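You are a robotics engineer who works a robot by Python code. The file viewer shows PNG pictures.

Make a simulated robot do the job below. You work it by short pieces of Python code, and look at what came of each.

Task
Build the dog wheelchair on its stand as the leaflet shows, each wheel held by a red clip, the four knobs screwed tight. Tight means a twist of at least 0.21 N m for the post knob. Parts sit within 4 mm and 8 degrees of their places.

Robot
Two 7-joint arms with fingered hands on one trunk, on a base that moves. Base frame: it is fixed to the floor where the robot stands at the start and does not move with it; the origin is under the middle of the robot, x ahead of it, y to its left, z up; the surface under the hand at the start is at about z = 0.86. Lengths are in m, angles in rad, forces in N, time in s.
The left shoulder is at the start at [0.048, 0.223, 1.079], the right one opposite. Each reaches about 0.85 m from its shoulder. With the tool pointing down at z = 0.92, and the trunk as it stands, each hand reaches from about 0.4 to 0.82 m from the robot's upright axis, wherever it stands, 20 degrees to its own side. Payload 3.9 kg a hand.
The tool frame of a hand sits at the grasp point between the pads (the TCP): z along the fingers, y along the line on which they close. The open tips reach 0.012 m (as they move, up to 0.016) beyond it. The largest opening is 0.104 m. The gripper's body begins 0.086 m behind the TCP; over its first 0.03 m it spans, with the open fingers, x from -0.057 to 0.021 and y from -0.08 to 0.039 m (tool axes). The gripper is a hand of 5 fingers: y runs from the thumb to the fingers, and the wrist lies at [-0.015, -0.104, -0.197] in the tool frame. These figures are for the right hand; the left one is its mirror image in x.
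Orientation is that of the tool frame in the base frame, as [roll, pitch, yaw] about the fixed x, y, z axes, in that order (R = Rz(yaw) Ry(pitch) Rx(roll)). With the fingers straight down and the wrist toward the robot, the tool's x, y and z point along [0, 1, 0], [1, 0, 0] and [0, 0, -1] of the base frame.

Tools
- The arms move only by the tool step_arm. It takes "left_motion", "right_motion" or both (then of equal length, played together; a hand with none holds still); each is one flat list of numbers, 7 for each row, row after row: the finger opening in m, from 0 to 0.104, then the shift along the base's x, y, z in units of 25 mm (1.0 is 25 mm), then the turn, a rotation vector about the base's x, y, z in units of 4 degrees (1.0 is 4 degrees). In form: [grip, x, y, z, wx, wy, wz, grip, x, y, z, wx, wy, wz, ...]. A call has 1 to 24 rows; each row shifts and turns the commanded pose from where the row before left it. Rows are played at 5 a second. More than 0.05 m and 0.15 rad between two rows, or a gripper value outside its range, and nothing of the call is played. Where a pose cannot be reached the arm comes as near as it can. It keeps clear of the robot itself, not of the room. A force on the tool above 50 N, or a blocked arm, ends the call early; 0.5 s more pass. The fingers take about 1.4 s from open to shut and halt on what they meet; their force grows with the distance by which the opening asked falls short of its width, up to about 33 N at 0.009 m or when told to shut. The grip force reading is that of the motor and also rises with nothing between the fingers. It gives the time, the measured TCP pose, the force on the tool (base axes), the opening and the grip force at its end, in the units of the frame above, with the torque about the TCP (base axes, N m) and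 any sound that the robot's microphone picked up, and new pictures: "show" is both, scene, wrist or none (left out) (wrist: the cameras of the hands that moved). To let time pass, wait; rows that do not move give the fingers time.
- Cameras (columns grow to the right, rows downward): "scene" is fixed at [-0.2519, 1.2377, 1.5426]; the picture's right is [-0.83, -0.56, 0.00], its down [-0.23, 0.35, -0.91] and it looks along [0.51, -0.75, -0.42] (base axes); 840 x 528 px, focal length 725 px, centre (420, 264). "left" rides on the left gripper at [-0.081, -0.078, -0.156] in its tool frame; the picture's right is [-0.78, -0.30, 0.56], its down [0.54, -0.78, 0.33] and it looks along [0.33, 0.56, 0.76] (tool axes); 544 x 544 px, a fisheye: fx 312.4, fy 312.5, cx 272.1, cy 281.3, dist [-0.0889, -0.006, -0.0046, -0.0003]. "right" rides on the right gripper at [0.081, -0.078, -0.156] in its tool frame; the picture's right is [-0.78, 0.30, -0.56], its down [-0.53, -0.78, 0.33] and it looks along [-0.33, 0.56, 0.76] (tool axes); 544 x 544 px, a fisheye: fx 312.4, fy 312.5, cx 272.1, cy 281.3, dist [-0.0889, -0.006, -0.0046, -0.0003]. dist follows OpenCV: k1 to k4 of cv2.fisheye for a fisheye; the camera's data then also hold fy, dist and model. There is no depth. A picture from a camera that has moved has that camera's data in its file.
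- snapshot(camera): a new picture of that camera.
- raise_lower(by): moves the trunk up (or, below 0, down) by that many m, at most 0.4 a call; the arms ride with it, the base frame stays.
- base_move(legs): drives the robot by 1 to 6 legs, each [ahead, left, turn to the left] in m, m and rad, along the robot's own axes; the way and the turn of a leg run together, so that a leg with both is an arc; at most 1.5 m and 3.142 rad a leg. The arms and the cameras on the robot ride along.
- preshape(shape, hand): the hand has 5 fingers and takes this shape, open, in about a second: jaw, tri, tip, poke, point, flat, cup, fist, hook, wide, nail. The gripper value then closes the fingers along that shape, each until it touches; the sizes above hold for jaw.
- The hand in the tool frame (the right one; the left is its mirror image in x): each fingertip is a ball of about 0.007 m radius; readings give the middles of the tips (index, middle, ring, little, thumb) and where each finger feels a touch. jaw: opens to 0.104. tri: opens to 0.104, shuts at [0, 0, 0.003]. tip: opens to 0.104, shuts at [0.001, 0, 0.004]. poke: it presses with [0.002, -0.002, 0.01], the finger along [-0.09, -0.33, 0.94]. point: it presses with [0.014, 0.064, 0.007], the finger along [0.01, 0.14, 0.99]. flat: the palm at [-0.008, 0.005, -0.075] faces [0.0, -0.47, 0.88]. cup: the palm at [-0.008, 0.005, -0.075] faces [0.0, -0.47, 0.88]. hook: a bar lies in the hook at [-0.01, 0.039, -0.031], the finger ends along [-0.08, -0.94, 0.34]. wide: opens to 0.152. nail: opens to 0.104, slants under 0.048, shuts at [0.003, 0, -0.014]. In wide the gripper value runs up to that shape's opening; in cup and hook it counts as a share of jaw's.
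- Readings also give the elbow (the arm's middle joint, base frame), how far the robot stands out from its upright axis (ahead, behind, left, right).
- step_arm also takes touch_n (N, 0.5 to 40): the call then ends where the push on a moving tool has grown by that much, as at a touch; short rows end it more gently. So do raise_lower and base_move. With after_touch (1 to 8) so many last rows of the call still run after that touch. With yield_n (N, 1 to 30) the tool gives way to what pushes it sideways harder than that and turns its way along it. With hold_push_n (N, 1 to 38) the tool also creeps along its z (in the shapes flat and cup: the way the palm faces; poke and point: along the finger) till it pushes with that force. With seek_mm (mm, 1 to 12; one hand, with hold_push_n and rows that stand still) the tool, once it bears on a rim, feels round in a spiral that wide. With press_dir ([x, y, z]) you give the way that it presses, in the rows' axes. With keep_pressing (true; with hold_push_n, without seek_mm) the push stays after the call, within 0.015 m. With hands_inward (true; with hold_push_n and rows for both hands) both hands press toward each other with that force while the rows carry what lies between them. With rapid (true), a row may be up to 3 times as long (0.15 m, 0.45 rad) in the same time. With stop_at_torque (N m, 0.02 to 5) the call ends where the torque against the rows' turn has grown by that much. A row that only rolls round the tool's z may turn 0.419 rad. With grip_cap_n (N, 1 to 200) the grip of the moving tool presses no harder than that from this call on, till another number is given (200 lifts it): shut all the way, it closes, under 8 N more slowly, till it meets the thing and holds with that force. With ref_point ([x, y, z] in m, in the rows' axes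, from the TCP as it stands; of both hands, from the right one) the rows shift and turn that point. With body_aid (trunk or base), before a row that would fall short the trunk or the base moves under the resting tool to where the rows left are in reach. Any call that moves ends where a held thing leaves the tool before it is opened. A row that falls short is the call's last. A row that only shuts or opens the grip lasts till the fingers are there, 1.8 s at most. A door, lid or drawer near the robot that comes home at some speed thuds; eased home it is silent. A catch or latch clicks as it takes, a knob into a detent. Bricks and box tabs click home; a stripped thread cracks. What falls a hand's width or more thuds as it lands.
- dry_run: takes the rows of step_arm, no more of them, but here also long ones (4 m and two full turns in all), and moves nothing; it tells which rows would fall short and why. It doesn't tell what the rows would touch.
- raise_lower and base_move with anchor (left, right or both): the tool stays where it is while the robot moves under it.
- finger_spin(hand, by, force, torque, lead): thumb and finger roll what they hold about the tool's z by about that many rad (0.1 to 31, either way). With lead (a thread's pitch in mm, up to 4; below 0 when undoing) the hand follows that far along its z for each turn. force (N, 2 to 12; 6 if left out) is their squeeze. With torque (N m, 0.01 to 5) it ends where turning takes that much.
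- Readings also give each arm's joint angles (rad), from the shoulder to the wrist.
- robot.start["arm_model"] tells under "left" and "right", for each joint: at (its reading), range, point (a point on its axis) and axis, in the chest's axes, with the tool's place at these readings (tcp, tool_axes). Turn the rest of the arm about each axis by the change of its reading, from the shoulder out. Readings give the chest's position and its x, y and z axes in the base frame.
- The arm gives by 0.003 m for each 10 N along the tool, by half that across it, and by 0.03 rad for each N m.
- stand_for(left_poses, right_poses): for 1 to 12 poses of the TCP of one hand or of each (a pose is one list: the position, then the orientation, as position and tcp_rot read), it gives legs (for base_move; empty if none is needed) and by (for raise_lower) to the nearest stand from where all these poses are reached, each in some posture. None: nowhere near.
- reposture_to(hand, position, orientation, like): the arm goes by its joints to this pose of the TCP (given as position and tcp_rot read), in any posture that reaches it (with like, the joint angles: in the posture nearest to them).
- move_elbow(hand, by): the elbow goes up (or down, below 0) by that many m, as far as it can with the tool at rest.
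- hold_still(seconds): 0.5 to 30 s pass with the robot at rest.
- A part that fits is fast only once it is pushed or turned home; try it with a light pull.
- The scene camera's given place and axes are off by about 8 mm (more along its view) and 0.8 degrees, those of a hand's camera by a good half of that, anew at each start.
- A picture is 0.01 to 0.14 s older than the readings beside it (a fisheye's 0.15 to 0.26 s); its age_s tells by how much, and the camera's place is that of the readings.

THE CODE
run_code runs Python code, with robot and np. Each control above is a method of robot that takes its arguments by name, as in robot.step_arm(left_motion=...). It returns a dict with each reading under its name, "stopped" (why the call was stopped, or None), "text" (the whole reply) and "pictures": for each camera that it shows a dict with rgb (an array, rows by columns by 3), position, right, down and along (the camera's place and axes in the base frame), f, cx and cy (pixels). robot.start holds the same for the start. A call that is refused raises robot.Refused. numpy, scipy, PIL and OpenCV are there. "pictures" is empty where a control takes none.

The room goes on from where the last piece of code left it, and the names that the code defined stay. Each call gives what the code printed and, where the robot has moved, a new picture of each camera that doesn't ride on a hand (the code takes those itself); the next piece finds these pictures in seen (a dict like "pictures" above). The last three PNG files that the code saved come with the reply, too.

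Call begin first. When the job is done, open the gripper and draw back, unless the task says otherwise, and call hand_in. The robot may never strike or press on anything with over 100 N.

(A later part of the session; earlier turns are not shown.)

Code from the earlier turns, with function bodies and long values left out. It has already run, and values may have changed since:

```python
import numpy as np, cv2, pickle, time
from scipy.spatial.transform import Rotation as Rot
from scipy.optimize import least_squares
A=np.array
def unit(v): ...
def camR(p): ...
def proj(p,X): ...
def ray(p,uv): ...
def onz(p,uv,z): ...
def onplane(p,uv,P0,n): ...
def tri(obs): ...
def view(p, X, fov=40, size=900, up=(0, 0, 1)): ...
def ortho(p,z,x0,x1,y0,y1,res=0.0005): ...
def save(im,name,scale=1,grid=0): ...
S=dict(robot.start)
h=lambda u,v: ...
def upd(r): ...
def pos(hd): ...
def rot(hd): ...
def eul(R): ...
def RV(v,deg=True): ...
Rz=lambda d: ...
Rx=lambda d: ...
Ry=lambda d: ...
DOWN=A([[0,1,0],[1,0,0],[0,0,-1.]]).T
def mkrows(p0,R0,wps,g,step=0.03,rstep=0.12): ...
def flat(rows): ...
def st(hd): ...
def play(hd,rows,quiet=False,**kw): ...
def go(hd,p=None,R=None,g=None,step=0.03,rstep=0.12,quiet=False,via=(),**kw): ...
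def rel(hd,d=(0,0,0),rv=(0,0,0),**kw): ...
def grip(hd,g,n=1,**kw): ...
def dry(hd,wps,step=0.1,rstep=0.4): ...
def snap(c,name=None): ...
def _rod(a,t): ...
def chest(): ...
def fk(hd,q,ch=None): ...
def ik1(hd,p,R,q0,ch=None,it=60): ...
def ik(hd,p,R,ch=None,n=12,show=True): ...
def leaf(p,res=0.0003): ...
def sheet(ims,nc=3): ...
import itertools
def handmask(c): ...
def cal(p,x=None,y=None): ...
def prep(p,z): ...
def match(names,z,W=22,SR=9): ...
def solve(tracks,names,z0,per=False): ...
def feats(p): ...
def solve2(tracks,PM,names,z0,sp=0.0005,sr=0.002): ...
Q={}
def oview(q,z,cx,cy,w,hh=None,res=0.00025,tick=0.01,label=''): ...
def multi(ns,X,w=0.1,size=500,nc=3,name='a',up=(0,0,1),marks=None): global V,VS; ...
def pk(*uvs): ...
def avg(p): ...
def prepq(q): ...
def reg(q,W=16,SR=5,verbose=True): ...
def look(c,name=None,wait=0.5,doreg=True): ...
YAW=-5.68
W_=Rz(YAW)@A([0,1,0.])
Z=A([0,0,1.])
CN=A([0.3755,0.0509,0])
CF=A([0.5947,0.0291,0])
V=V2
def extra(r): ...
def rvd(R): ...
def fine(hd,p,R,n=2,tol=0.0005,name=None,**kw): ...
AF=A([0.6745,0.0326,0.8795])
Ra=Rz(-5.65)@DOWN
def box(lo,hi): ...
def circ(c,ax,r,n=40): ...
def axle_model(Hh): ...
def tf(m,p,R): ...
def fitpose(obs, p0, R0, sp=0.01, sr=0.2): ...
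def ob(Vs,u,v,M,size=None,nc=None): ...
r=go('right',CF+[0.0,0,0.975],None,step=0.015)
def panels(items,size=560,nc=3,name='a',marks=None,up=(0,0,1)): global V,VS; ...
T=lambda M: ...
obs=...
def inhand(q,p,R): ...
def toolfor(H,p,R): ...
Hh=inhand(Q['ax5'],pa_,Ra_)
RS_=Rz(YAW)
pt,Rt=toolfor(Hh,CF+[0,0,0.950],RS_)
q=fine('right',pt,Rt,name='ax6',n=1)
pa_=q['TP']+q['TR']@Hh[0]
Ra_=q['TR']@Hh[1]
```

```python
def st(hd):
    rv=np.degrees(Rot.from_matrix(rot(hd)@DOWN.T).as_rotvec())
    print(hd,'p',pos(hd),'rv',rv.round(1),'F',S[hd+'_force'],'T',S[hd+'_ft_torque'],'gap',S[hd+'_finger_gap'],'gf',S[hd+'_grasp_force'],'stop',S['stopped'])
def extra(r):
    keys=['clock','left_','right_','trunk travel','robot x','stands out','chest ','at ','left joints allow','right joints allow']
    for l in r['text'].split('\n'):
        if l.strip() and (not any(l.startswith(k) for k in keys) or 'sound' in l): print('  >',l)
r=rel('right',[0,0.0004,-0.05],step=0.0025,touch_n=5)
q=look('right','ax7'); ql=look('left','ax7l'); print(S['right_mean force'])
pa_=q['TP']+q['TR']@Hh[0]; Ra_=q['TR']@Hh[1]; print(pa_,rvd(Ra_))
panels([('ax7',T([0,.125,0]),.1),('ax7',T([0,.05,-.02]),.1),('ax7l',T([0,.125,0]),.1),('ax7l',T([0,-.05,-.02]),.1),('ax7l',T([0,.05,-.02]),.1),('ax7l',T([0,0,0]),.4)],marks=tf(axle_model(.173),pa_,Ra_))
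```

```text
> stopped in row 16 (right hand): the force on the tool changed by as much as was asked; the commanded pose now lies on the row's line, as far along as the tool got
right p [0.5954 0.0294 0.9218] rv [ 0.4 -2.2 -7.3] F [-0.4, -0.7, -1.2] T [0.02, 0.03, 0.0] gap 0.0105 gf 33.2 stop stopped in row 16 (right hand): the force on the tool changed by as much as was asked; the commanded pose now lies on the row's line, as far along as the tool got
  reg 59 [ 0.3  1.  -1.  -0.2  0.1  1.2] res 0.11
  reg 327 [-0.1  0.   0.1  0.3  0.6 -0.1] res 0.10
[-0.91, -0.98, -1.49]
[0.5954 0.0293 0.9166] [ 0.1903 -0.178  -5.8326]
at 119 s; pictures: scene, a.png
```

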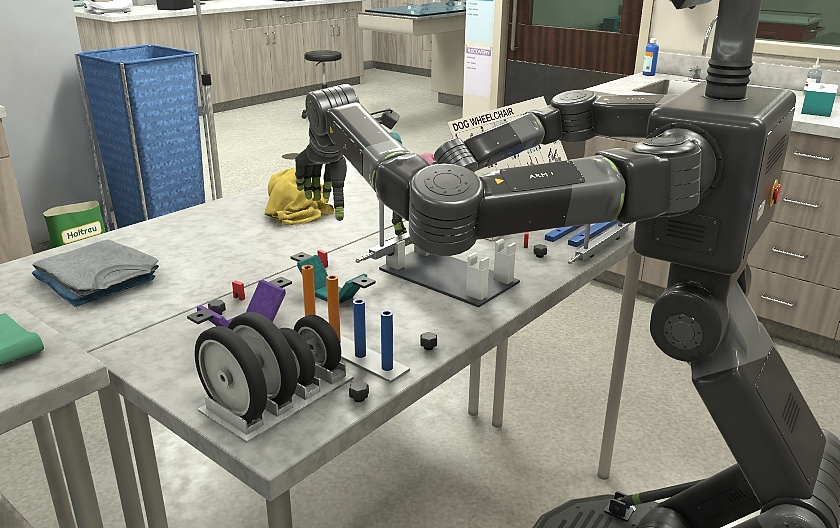

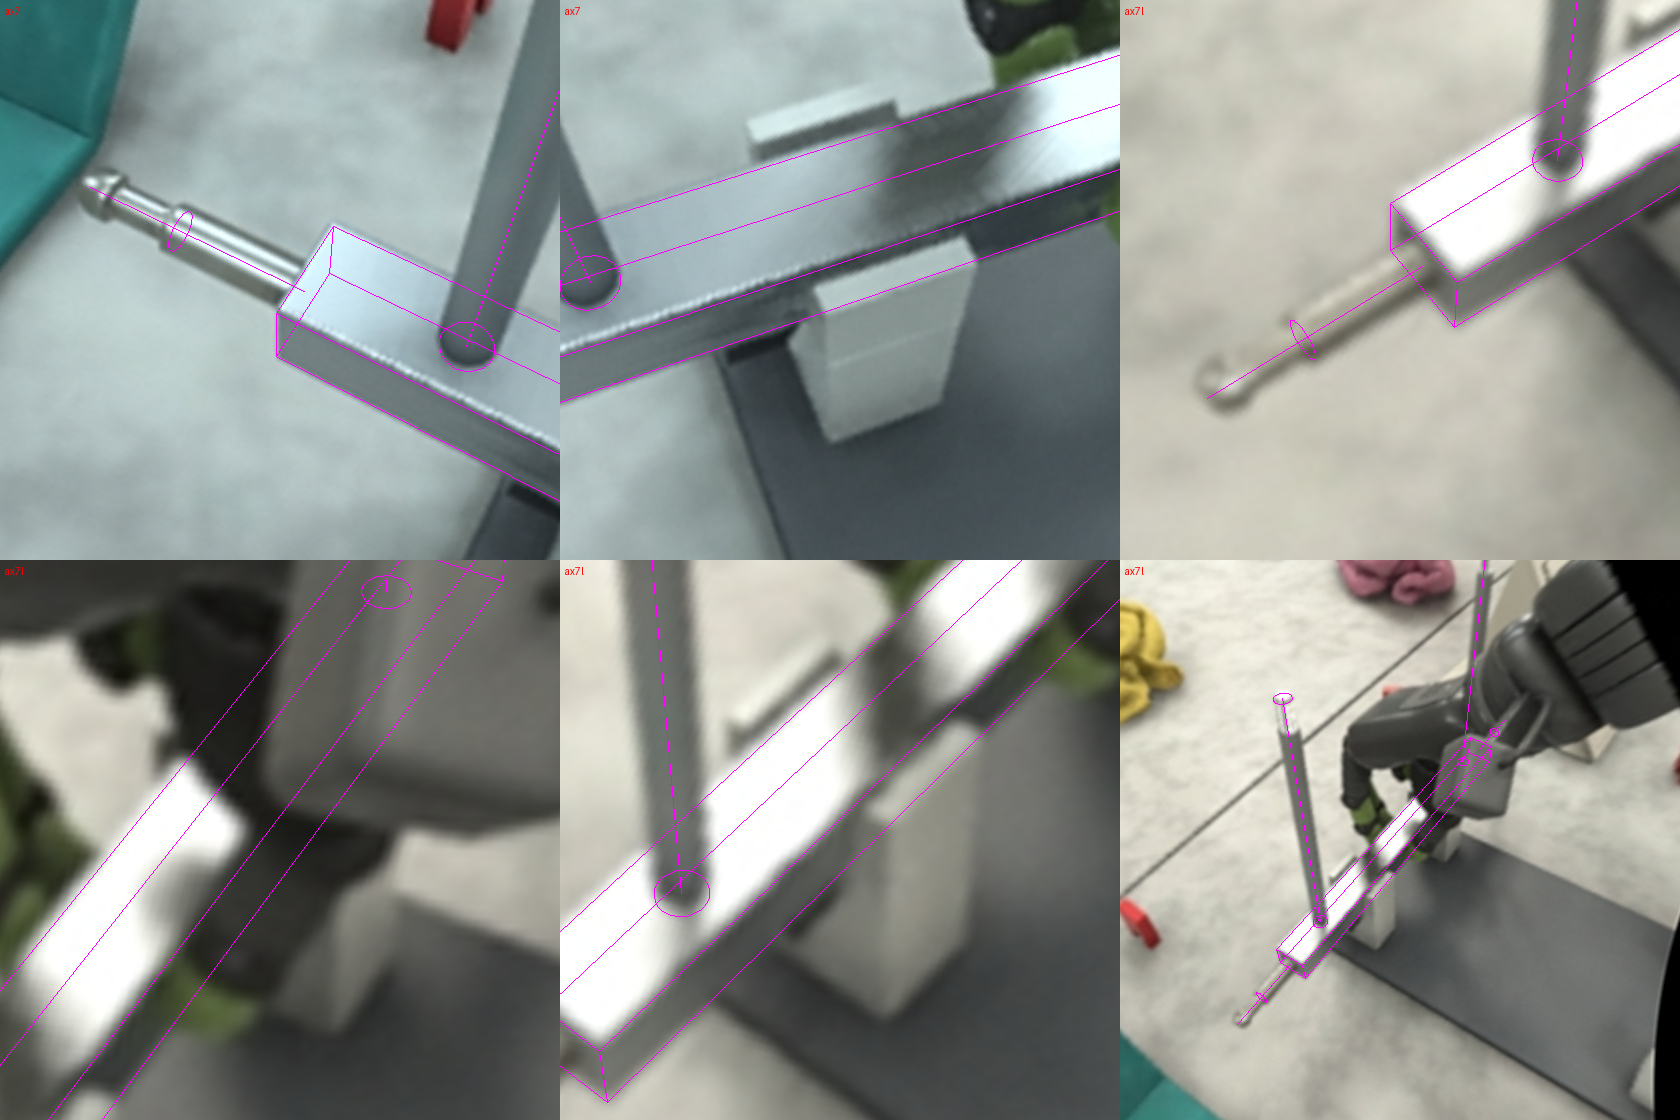

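```python
r=rel('right',[0,0,-0.010],step=0.001,touch_n=12)
q=look('right','ax8'); print(S['right_mean force']); pa_=q['TP']+q['TR']@Hh[0]; Ra_=q['TR']@Hh[1]; print(pa_,rvd(Ra_))
c=CF+0.048*W_
multi(['ax1','ax3','ax4','RS2','RS3','LS4'],c+[0,0,0.91],w=0.07,size=560,marks=tf([A([[-.011,-.012,0],[.011,-.012,0],[.011,.012,0],[-.011,.012,0],[-.011,-.012,0]])],c+[0,0,0.9085],RS_))
```

```text
> stopped in row 9 (right hand): the force on the tool changed by as much as was asked; the commanded pose now lies on the row's line, as far along as the tool got
right p [0.5955 0.0295 0.9216] rv [ 0.4 -2.2 -7.3] F [0.2, -1.4, 0.6] T [-0.03, 0.0, 0.03] gap 0.0106 gf 33.0 stop stopped in row 9 (right hand): the force on the tool changed by as much as was asked; the commanded pose now lies on the row's line, as far along as the tool got
  reg 60 [ 0.3  1.1 -1.  -0.1  0.1  1.1] res 0.09
[0.53, -1.35, 0.89]
[0.595  0.0295 0.9163] [ 0.2035 -0.19   -5.8524]
at 122 s; pictures: scene, a.png
```

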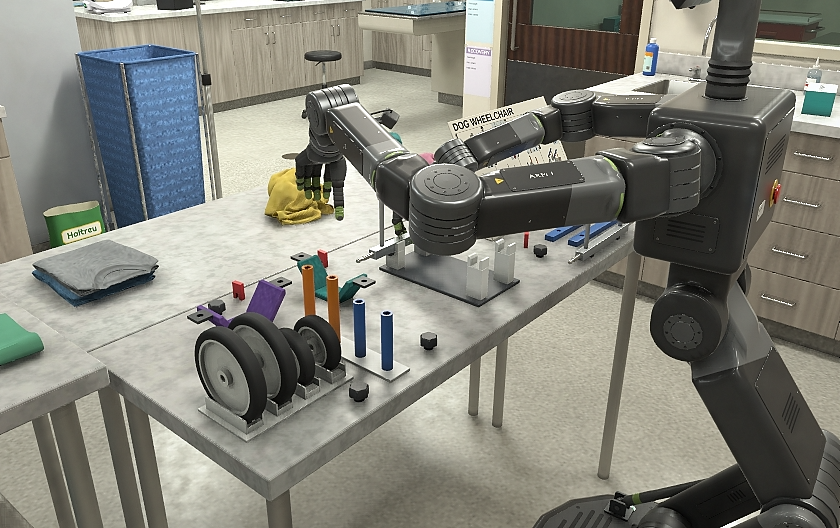

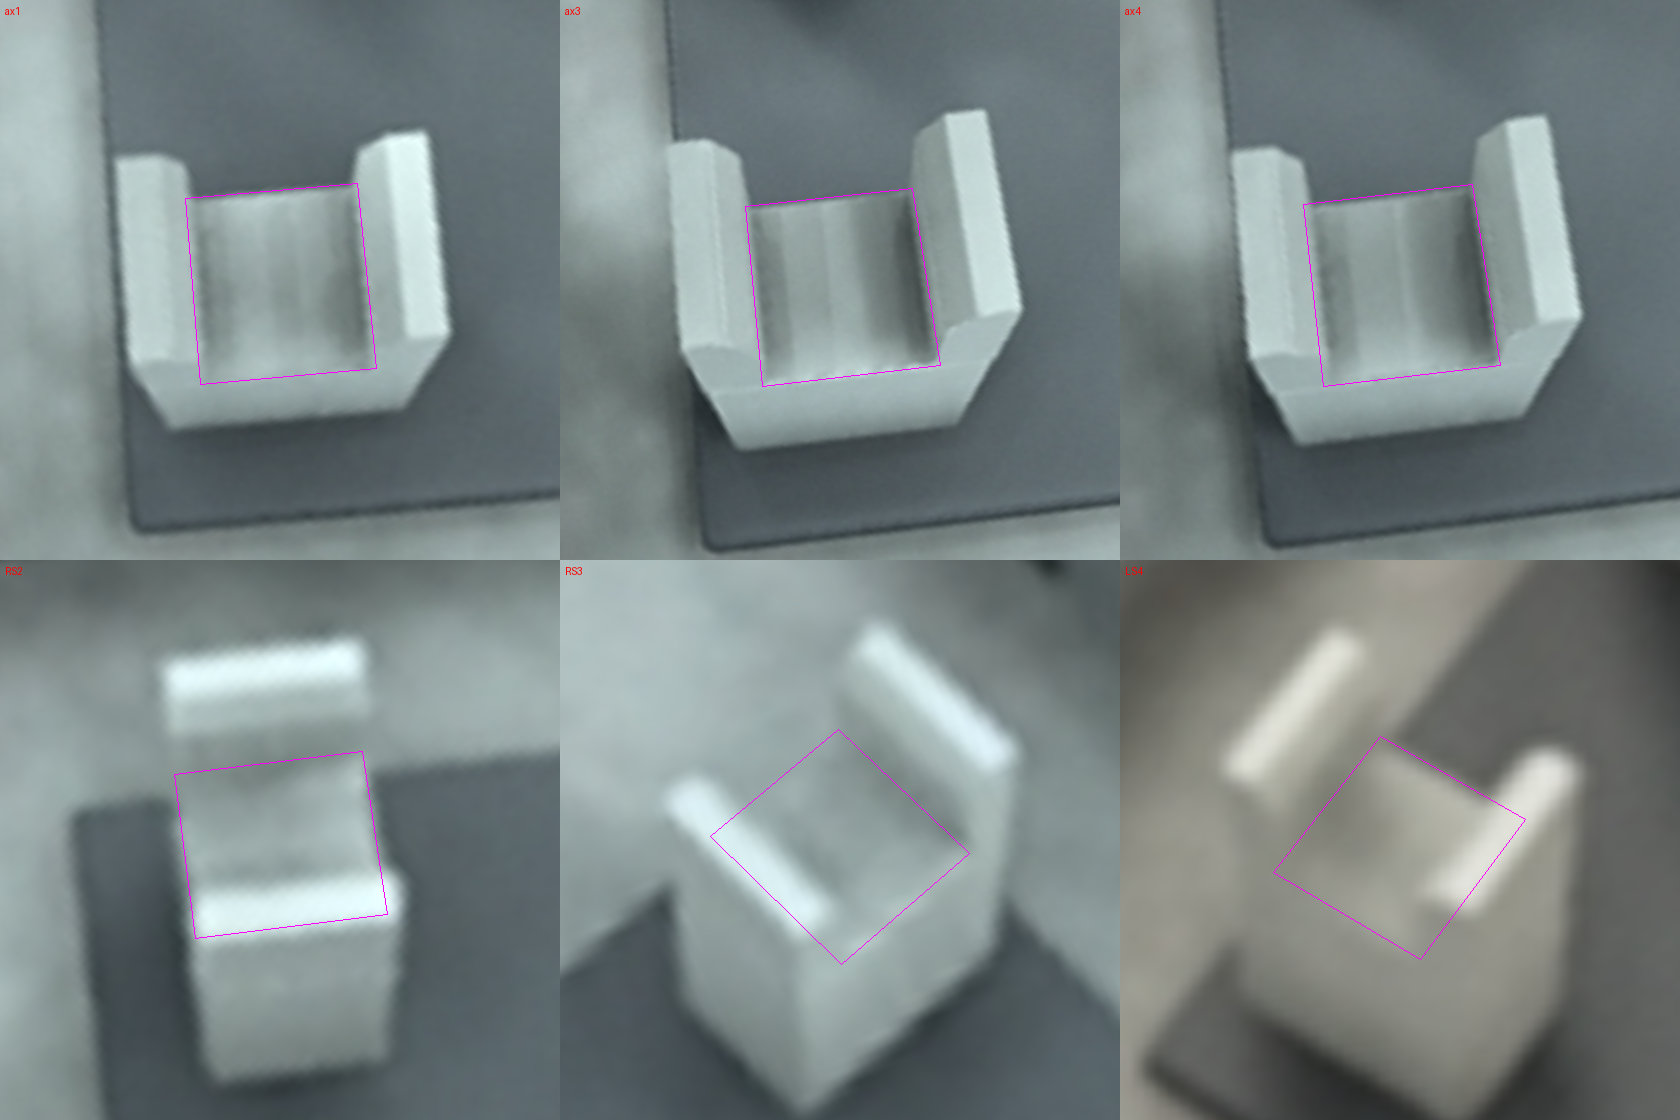

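```python
grip('right',0.045)
rel('right',[0,0,0.06],step=0.015,touch_n=4)
go('right',[0.58,0.03,1.15],Ra)
q=look('right','ax9')
pF=CF+[0,0,0.9165]
go('left',[0.50,0.36,1.13],Rz(-20)@DOWN)
AN=A([0.272,-0.3087,0.8795]); Rn=Rz(-4.7)@DOWN
dry('right',[([0.45,-0.1,1.15],Rn),([0.33,-0.3,1.12],Rn),(AN+[0,0,0.2],Rn),(AN,Rn),(AN+[0,0,0.14],Rn),(CN+[0,0,1.02],Rn),(CN+[0,0,0.945],Rn)])
ik('right',AN,Rn)
pa_,Ra_=pF,RS_
panels([('ax9',T([0,.125,0]),.1),('ax9',T([0,.09,.16]),.1),('ax9',T([0,0,0]),.4)],marks=tf(axle_model(.173),pa_,Ra_))
```

```text
right p [0.5946 0.0296 0.92  ] rv [ 0.3 -2.3 -7.4] F [0.1, -0.4, -0.3] T [0.04, 0.04, 0.01] gap 0.0454 gf 0.0 stop None
right p [0.5943 0.0319 0.9811] rv [ 0.2 -2.3 -7.4] F [1.0, -0.2, -0.3] T [0.02, 0.02, 0.01] gap 0.0454 gf 0.0 stop None
right p [0.5822 0.0295 1.1492] rv [-0.2  0.  -5.4] F [-0.3, 0.0, -0.3] T [-0.02, 0.01, 0.0] gap 0.0454 gf 0.0 stop None
  reg 483 [ 0.3 -0.1  0.2 -0.5  0.2 -0.1] res 0.10
left p [0.5    0.358  1.1287] rv [  0.1  -0.2 -20.1] F [0.4, 0.1, -0.4] T [-0.02, 0.0, -0.01] gap 0.1038 gf 0.0 stop None
15 rows: right hand would fall short: row 6, 7, 8, 9, 10, 11, 12, 13, 14, 15 (row 6: joint 4 at its end (1 is at the shoulder); short by 0.056 m and 0.0 rad; another posture of the arm reaches the last pose; with body_aid the robot looks for a place from which the rows are in reach)
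right fingertips at the last pose, as now bent (base frame): [[0.404, 0.057, 0.941], [0.404, 0.039, 0.941], [0.366, 0.027, 1.001], [0.363, 0.016, 1.007], [0.344, 0.054, 0.942]]
   none
at 131 s; pictures: scene, a.png
```

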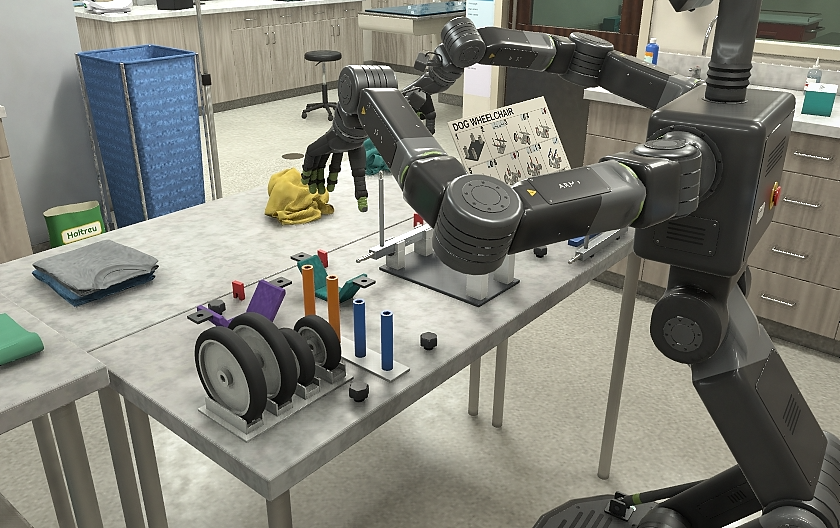

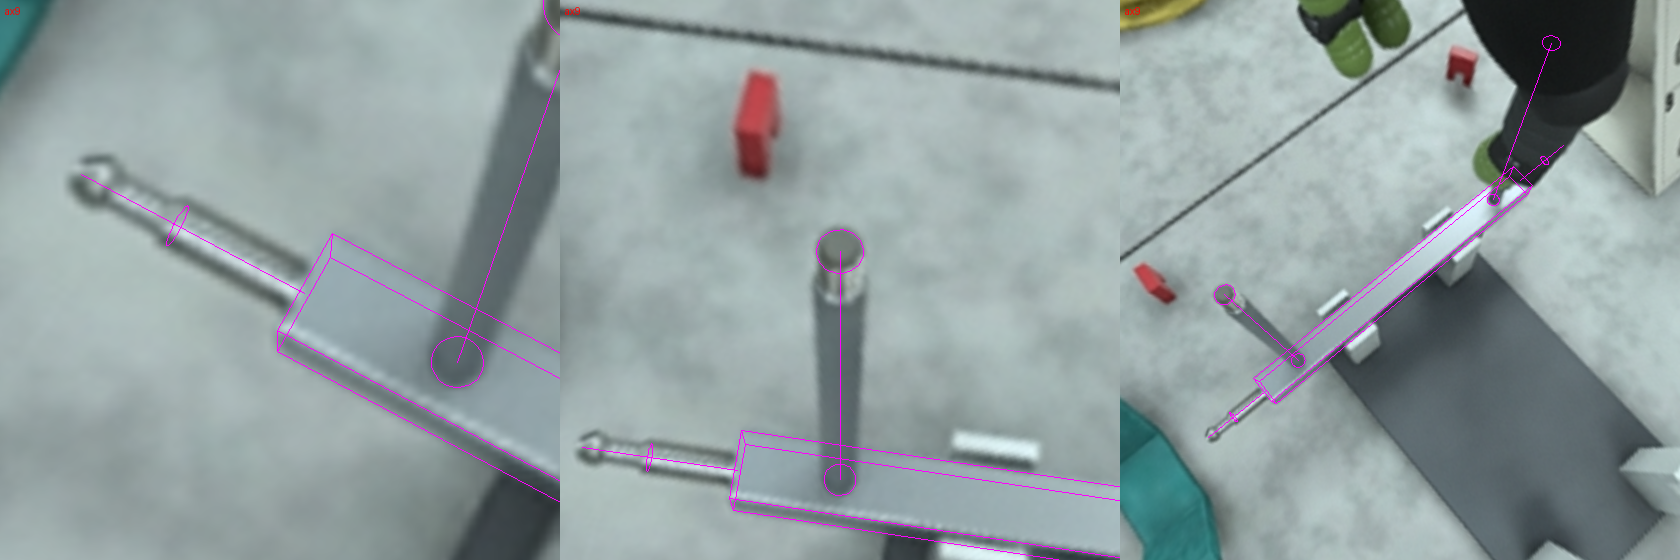

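```python
r=upd(robot.base_move(legs=[[-0.13,0,0]])); extra(r); print(S['robot x, y, heading'],S['chest position']); st('left'); st('right')
q=look('right'); q=look('left')
dry('right',[([0.40,-0.1,1.15],Rn),([0.28,-0.3,1.10],Rn),(AN+[0,0,0.2],Rn),(AN,Rn),(AN+[0,0,0.14],Rn),(CN+[0,0,1.02],Rn),(CN+[0,0,0.945],Rn)])
o=ik('right',AN,Rn)
```

```text
[-0.1337, 0.0023, 0.0] [-0.1563, 0.0016, 1.217]
left p [0.3689 0.3577 1.1289] rv [  0.   -0.2 -20.3] F [-0.4, 0.5, -0.5] T [0.0, 0.01, 0.02] gap 0.1038 gf 0.1 stop None
right p [0.4514 0.0272 1.1499] rv [-0.2  0.  -5.7] F [0.4, -0.1, 0.0] T [-0.04, 0.02, -0.01] gap 0.0454 gf 0.1 stop None
  reg 386 [-0.6  0.8 -1.2  0.9 -0.3  0.9] res 0.09
  reg 280 [ 0.7  0.1  0.8 -0.3  1.4 -1.2] res 0.10
15 rows: every row is in reach
right fingertips at the last pose, as now bent (base frame): [[0.404, 0.057, 0.941], [0.403, 0.04, 0.941], [0.365, 0.027, 1.001], [0.362, 0.016, 1.007], [0.343, 0.054, 0.942]]
   q [ 1.07  1.3  -1.5   2.17 -2.57  1.01 -1.88] margin 0.29 elbow [-0.02 -0.53  1.17] (cur)
   q [-0.98  2.22  0.27  2.17  0.36 -0.72  1.99] margin 0.17 elbow [ 0.06 -0.48  1.31] 
   q [ 0.27  1.13 -0.55  2.17  0.56 -1.19  0.94] margin 0.34 elbow [-0.06 -0.51  1.08] 
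   q [ 0.04  0.48  0.05  2.17  0.37 -1.53  0.29] margin 0.34 elbow [-0.09 -0.37  0.93] 
   q [ 0.53  1.24 -0.88  2.17 -2.57  1.11 -2.05] margin 0.29 elbow [-0.05 -0.53  1.12]
at 134 s; pictures: scene
```

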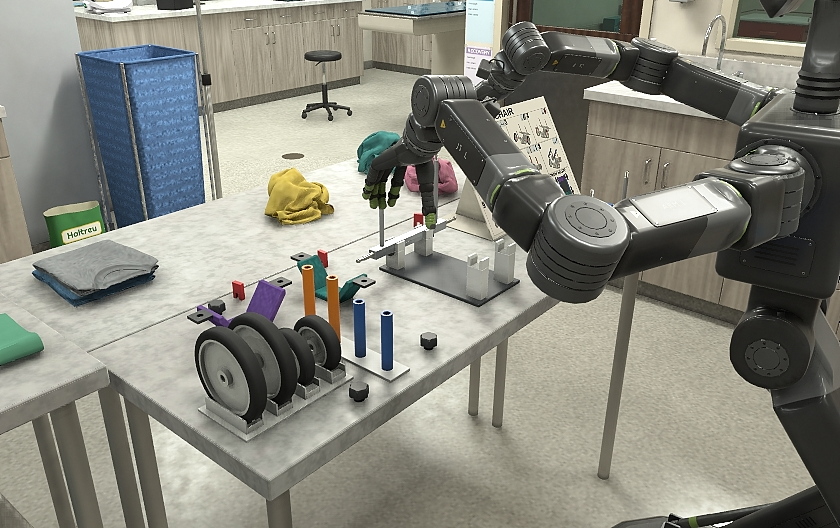

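```python
go('right',AN+[0,0,0.2],Rn,via=[([0.40,-0.1,1.15],Rn),([0.28,-0.3,1.10],Rn)])
q=look('right','an0')
go('right',AN+[0,0,0.06],Rn,step=0.015,touch_n=5)
q=fine('right',AN+[0,0,0.06],Rn,name='an1',n=1)
pa_=A([0.272,-0.3087,0.8762]); Ra_=Rz(-4.7)
panels([('an1',T([0,.125,0]),.1),('an1',T([0,.09,.14]),.1),('an0',T([0,.125,0]),.1),('RS8',T([0,-.125,0]),.1),('RS8',T([0,-.09,.14]),.1),('RS7',T([0,.125,0]),.1)],marks=tf(axle_model(.148),pa_,Ra_),up=(1,0,0))
save(q,'b',1.5)
```

```text
right p [ 0.2678 -0.3099  1.0795] rv [ 0.2 -0.  -4.4] F [0.2, 0.8, 0.6] T [-0.01, 0.02, 0.03] gap 0.0454 gf 0.0 stop None
  reg 156 [ 0.2  0.1 -0.3  0.7 -0.2 -0.6] res 0.08
right p [ 0.2752 -0.3068  0.9406] rv [-0.3 -0.3 -5. ] F [-0.1, 0.0, -0.3] T [0.0, 0.02, 0.01] gap 0.0454 gf 0.1 stop None
  reg 60 [ 0.1  0.2 -0.4  0.8  0.3 -0.9] res 0.08
  err mm [-2.6 -1.8 -0.4] deg [0.19 0.2  0.3 ]
  reg 57 [-0.7  0.4 -0.2  0.3  0.5  0.1] res 0.08
  err mm [-0.2 -0.1 -0.6] deg [-0.26 -0.1   0.27]
at 146 s; pictures: scene, a.png, b.png
```

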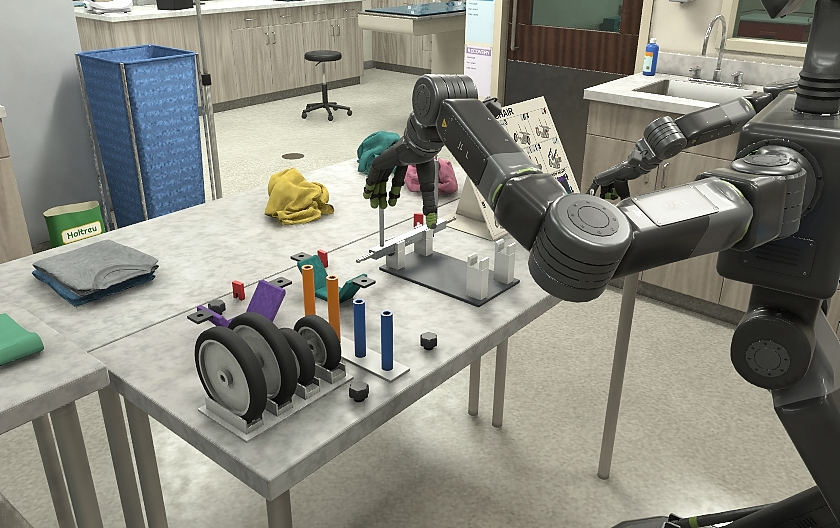

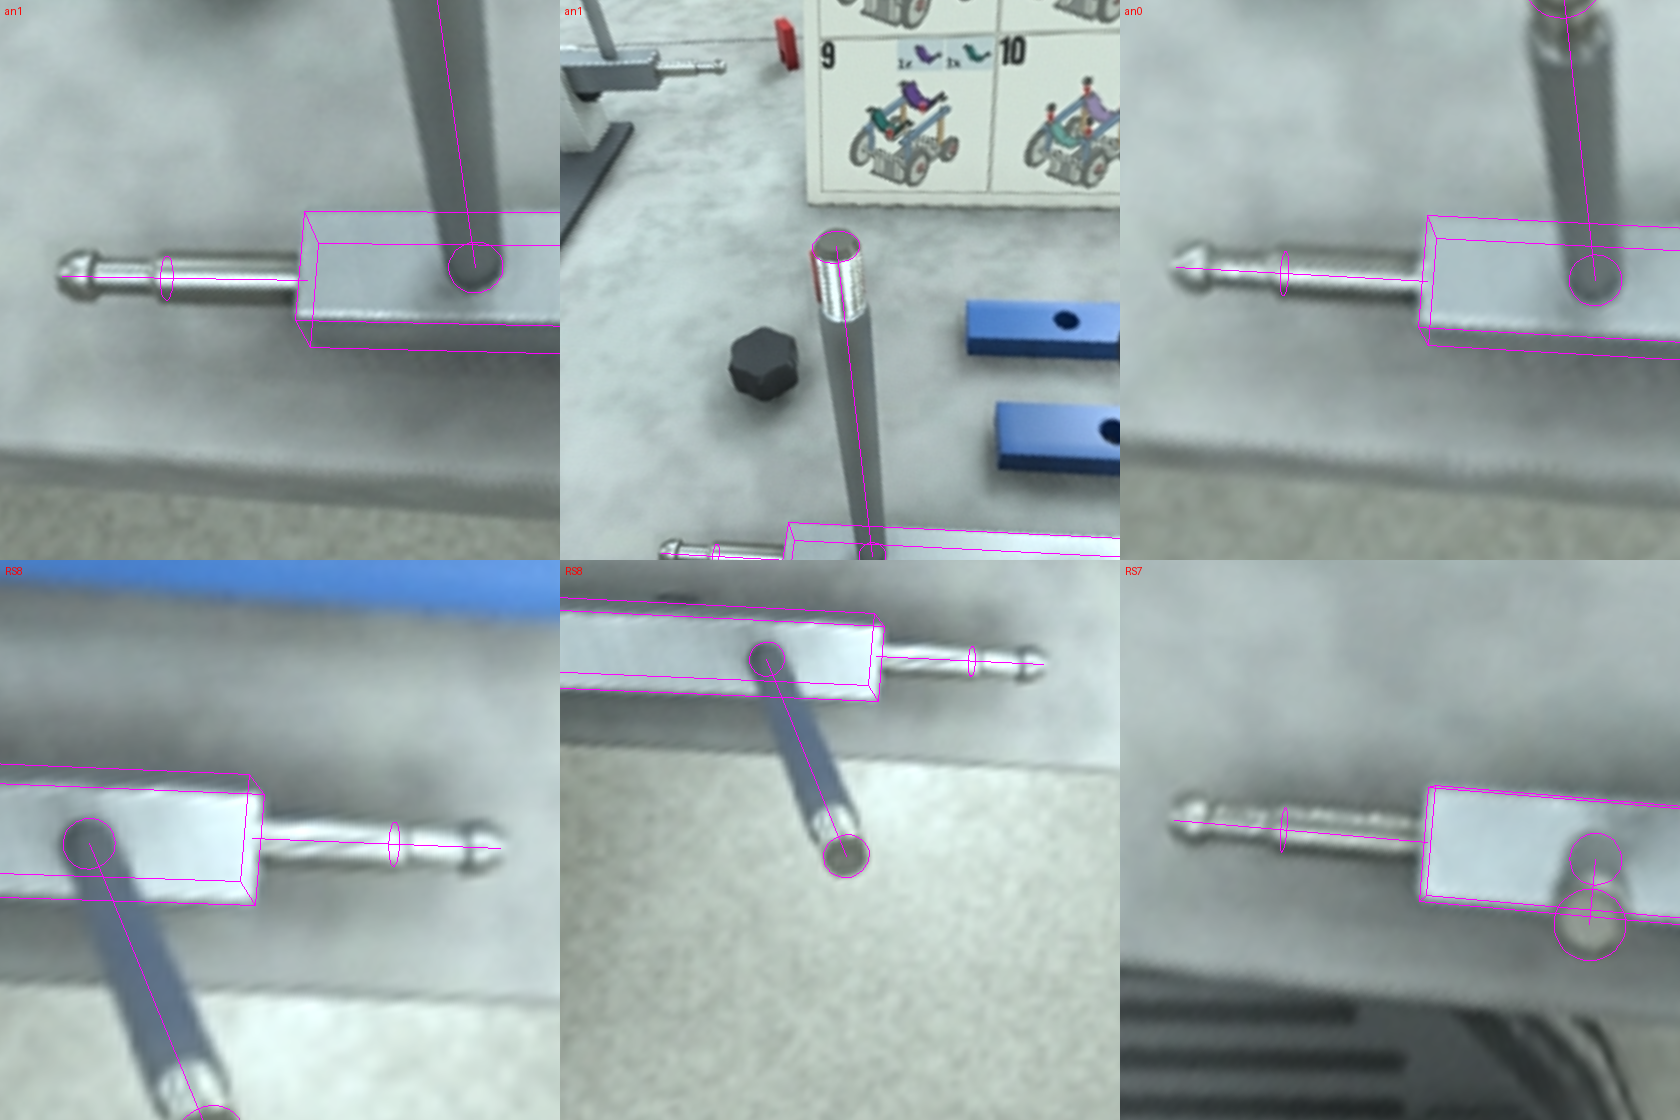

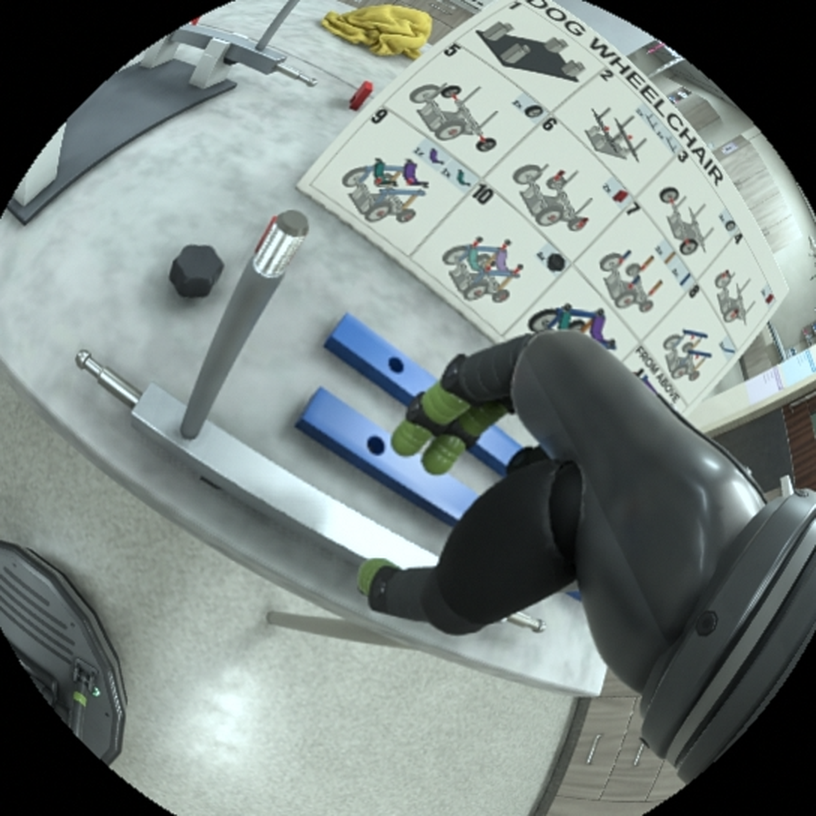

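```python
grip('right',0.037,quiet=True)
r=rel('right',AN-q['TP']+[0,0,0.0005],step=0.01,touch_n=4)
assert not r['stopped']
r=grip('right',0.0,n=2); print(S['right_fingertips'],S.get('right_touch'))
r=rel('right',[0,0,0.03],step=0.008)
r=rel('right',[0,0,0.09],step=0.015)
print(S['right_fingertips'],S.get('right_touch'))
assert S['right_finger_gap']>0.006
r=go('right',CN+[0,0,1.0],Rz(YAW)@DOWN,step=0.02,via=[([0.30,-0.1,1.01],None)])
go('left',[0.42,0.33,1.10],Rz(-30)@DOWN)
q=look('right','an2'); ql=look('left','an2l')
pa_=q['TP']+q['TR']@A([0,0,0.004]); Ra_=q['TR']@DOWN.T; print(pa_,rvd(Ra_))
panels([('an2',T([0,.125,0]),.1),('an2',T([0,.03,0]),.1),('an2l',T([0,.125,0]),.1),('an2l',T([0,-.125,0]),.1),('an2l',T([0,.09,.14]),.1),('an2l',T([0,0,0]),.4)],marks=tf(axle_model(.148),pa_,Ra_))
```

```text
right p [ 0.2714 -0.3069  0.8784] rv [ 0.2  0.  -4.9] F [0.8, 0.3, 0.8] T [0.0, -0.02, -0.01] gap 0.0365 gf 0.0 stop None
right p [ 0.2713 -0.3071  0.8783] rv [ 0.2  0.  -4.9] F [0.6, -0.2, 0.3] T [0.03, -0.01, 0.03] gap 0.014 gf 32.5 stop None
[[0.004, 0.0146, 0.0042], [-0.0087, 0.014, 0.0037], [-0.0248, -0.0072, -0.0597], [-0.0355, -0.0076, -0.0648], [0.0006, -0.0146, 0.0021]] [[0.0023, 0.011, 0.0042], [-0.0088, 0.0094, 0.0028], None, None, [0.0004, -0.0101, 0.0021]]
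right p [ 0.2713 -0.3094  0.9099] rv [ 0.2  0.  -4.9] F [0.3, -0.6, -2.2] T [0.0, 0.01, -0.01] gap 0.0123 gf 32.9 stop None
right p [ 0.2724 -0.3086  0.9995] rv [ 0.2  0.  -4.9] F [0.8, -0.2, -2.7] T [0.02, -0.02, -0.03] gap 0.0131 gf 33.2 stop None
[[0.0038, 0.0134, 0.0035], [-0.0118, 0.0106, 0.0016], [-0.0247, -0.0049, -0.0643], [-0.0367, -0.005, -0.0709], [0.0049, -0.0144, 0.0016]] [[0.0041, 0.0106, 0.0031], [-0.0102, 0.0063, 0.0013], None, None, [0.0031, -0.0105, 0.003]]
right p [0.376  0.0519 1.0032] rv [-0.5  0.1 -5.4] F [-0.9, -0.2, -2.9] T [0.03, 0.0, -0.03] gap 0.0131 gf 32.7 stop None
left p [0.4213 0.3316 1.0986] rv [  0.1   0.1 -30. ] F [-0.5, 0.2, 0.7] T [0.04, 0.02, 0.0] gap 0.1038 gf 0.1 stop None
  reg 135 [-0.   0.2 -0.7 -0.5  0.8  1. ] res 0.08
  reg 240 [-0.2  0.5  0.6 -1.   1.7  0.7] res 0.09
[0.3766 0.0516 0.9978] [-0.3182  0.1073 -5.4373]
at 162 s; pictures: scene, a.png
```

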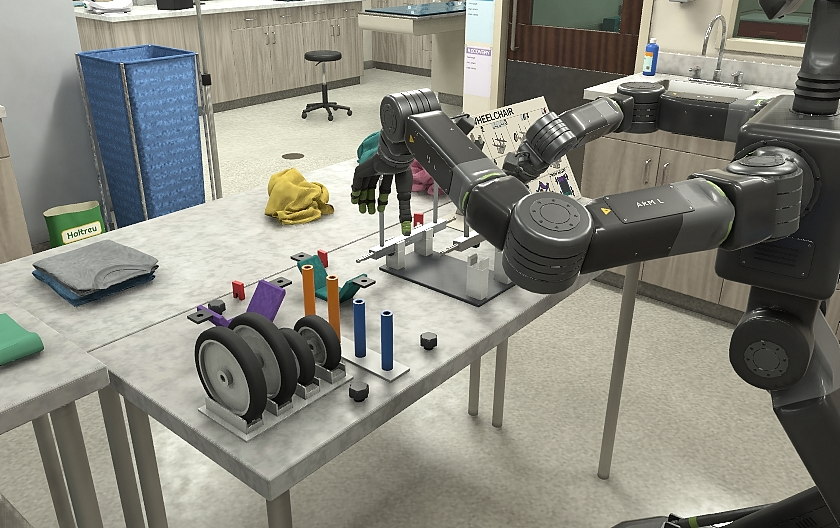

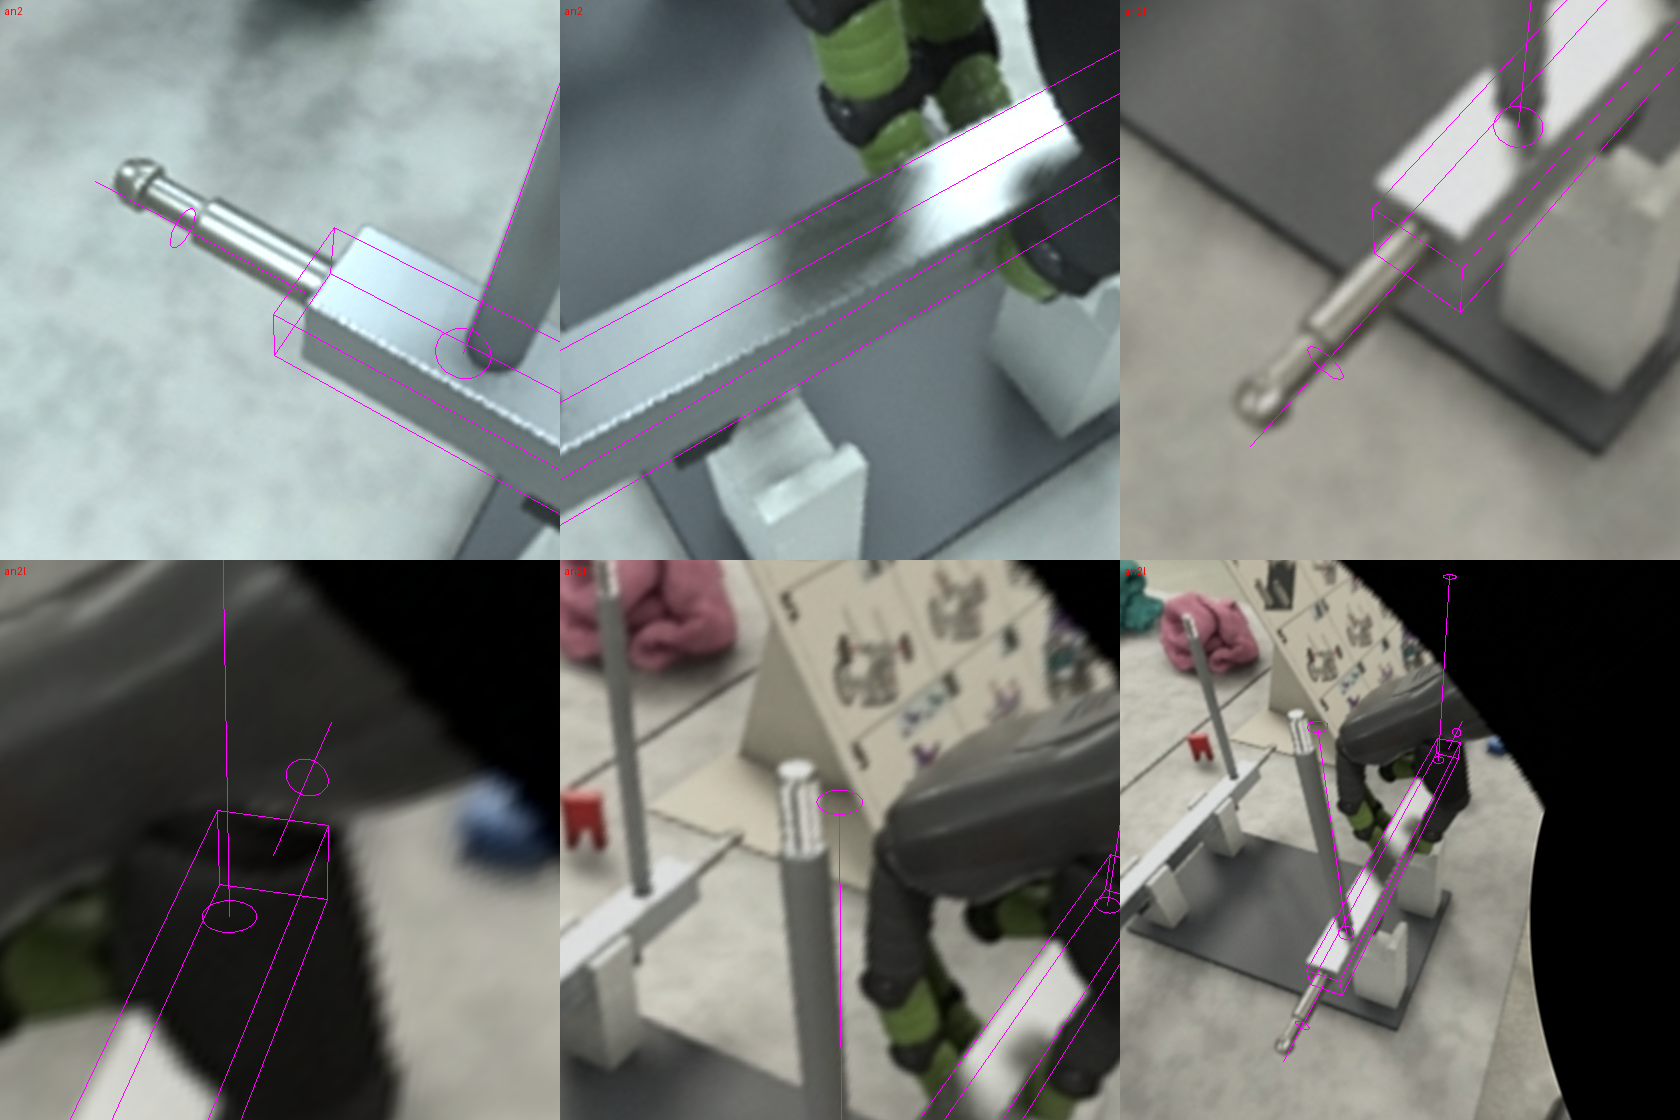

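```python
obs=[ob(V,139,184,[0,.1622,0]),ob(V,364,225,[.01,.12,.008]),ob(V,307,305,[-.01,.12,.008]),ob(V,304,356,[-.01,.12,-.008]),ob(V,497,349,[0,.09,.008]),
 ob(V,1263,399,[0,.1622,0]),ob(V,1374,182,[.01,.12,.008]),ob(V,1463,243,[-.01,.12,.008]),ob(V,1522,134,[0,.09,.008]),ob(V,796,770,[0,.09,.148])]
pa_,Ra_=fitpose(obs,pa_,Ra_)
Hh=inhand(Q['an2'],pa_,Ra_); print(Hh[0],S['right_fingertips'])
pt,Rt=toolfor(Hh,CN+[0,0,0.976],RS_); print(pt,rvd(Rt@DOWN.T))
go('right',pt,Rt,step=0.01,touch_n=4)
q=fine('right',pt,Rt,name='an3',n=1); ql=look('left','an3l')
pa_=q['TP']+q['TR']@Hh[0]; Ra_=q['TR']@Hh[1]; print(S['right_fingertips'])
panels([('an3',T([0,.125,0]),.1),('an3',T([0,.05,-.02]),.1),('an3l',T([0,.125,0]),.1),('an3l',T([0,.09,.14]),.1),('an3l',T([0,.05,-.02]),.1),('an3l',T([0,0,0]),.4)],marks=tf(axle_model(.148),pa_,Ra_))
```

```text
fit res mm [0.4 1.1 0.8 1.4 1.8 0.3 1.2 0.7 4.  0.3] p [0.3765 0.048  0.9908] rv [ 2.65  5.33 -6.67]
[-0.0036  0.0002  0.011 ] [[0.0074, 0.0142, 0.0042], [-0.0116, 0.0126, 0.0032], [-0.0247, -0.0049, -0.0643], [-0.0367, -0.005, -0.0709], [-0.0022, -0.0151, 0.0016]]
[0.3746 0.0551 0.9868] [-2.9803 -5.2165 -4.4514]
right p [0.374  0.0561 0.9841] rv [-2.4 -4.9 -4.4] F [0.2, 0.6, -2.7] T [0.02, 0.0, 0.01] gap 0.013 gf 32.5 stop None
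  reg 111 [-0.5  0.2  0.4 -0.5 -0.2 -0.8] res 0.11
  err mm [ 1.  -1.2  1.9] deg [-0.67 -0.33 -0.1 ]
  reg 119 [-0.6  0.1  0.1  0.4 -0.  -0.1] res 0.11
  err mm [-0.1  0.5  0.5] deg [ 0.45  0.32 -0.06]
  reg 248 [-0.2  0.5  0.5 -0.8  1.7  0.9] res 0.09
[[0.006, 0.0133, 0.0028], [-0.008, 0.0126, 0.0033], [-0.0247, -0.0049, -0.0643], [-0.0367, -0.005, -0.0709], [-0.0028, -0.0144, 0.0015]]
at 165 s; pictures: scene, a.png
```

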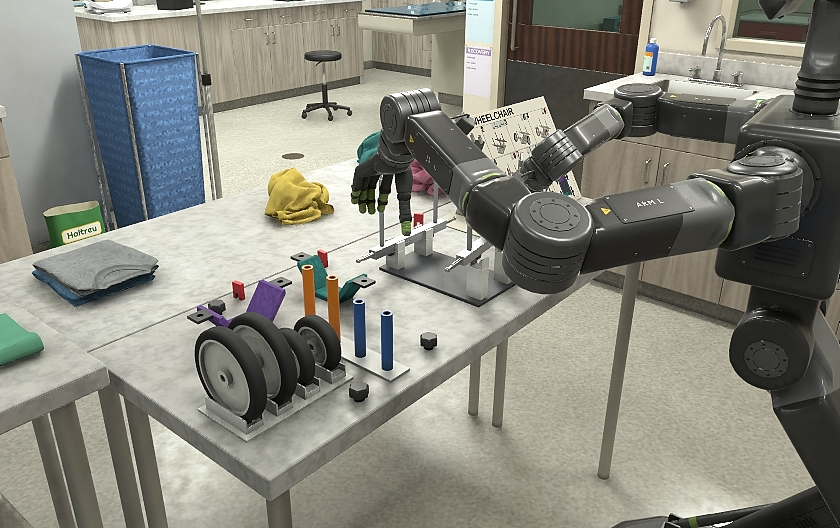

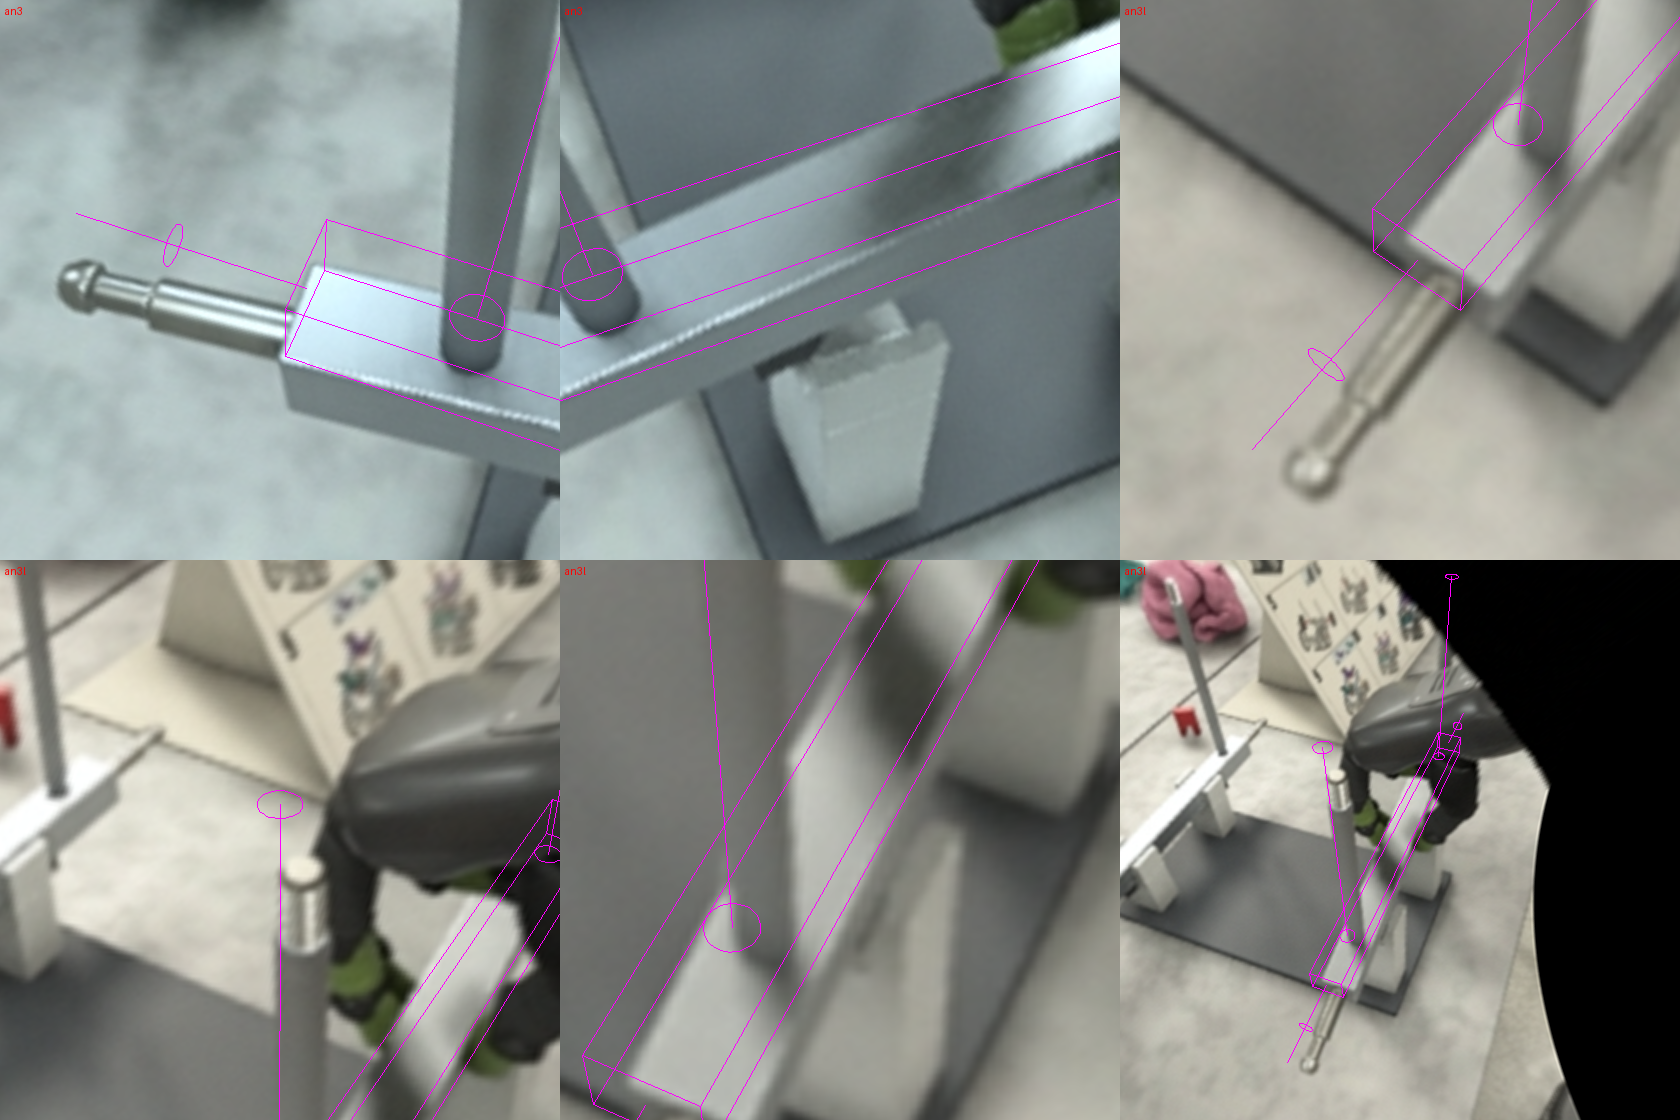

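```python
obs=[ob(V,80,285,[0,.1622,0]),ob(V,315,265,[.01,.12,.008]),ob(V,279,357,[-.01,.12,.008]),ob(V,289,406,[-.01,.12,-.008]),ob(V,470,350,[0,.09,.008]),
 ob(V,1313,469,[0,.1622,0]),ob(V,1406,240,[.01,.12,.008]),ob(V,1501,294,[-.01,.12,.008]),ob(V,305,871,[0,.09,.148])]
pa_,Ra_=fitpose(obs,pa_,Ra_); print(inhand(Q['an3'],pa_,Ra_)[0])
ims=[]
for i in range(6):
    r=grip('right',0.0,n=1,quiet=True,grip_cap_n=16); p=snap('right'); print(S['clock'],S['right_finger_gap'],S['right_grasp_force'],A(S['right_fingertips'])[[0,1,4]].ravel(),S['right_force'])
    ims.append(p['rgb'][130:410,0:330])
save(sheet(ims),'a',1.6)
```

```text
fit res mm [1.2 0.5 0.5 0.7 0.2 0.9 0.2 0.7 0.2] p [0.3753 0.0495 0.9821] rv [-5.46 -2.33 -2.33]
[-0.0048  0.0006  0.0045]
165.9 0.0132 18.0 [ 0.0083  0.0134  0.0047 -0.0089  0.0129  0.0033  0.0017 -0.0165  0.0023] [0.1, -0.7, -2.6]
166.6 0.0144 16.4 [ 0.0097  0.0128  0.0042 -0.0091  0.0128  0.0037  0.0012 -0.0153  0.0025] [-0.8, 0.2, -3.0]
166.9 0.0144 16.0 [ 0.0097  0.0128  0.0042 -0.0091  0.0141  0.004   0.0012 -0.0153  0.0025] [-0.3, 0.6, -2.8]
167.2 0.0144 16.1 [ 0.0097  0.0128  0.0042 -0.0091  0.0141  0.004   0.0012 -0.0153  0.0025] [-0.1, -0.5, -1.9]
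167.5 0.0143 16.0 [ 0.0097  0.0128  0.0042 -0.0091  0.0141  0.004   0.0012 -0.0153  0.0025] [0.8, 0.2, -3.2]
167.8 0.0143 16.0 [ 0.0097  0.0128  0.0042 -0.0091  0.0141  0.004   0.0012 -0.0153  0.0025] [0.8, 0.2, -3.0]
at 168 s; pictures: scene, a.png
```

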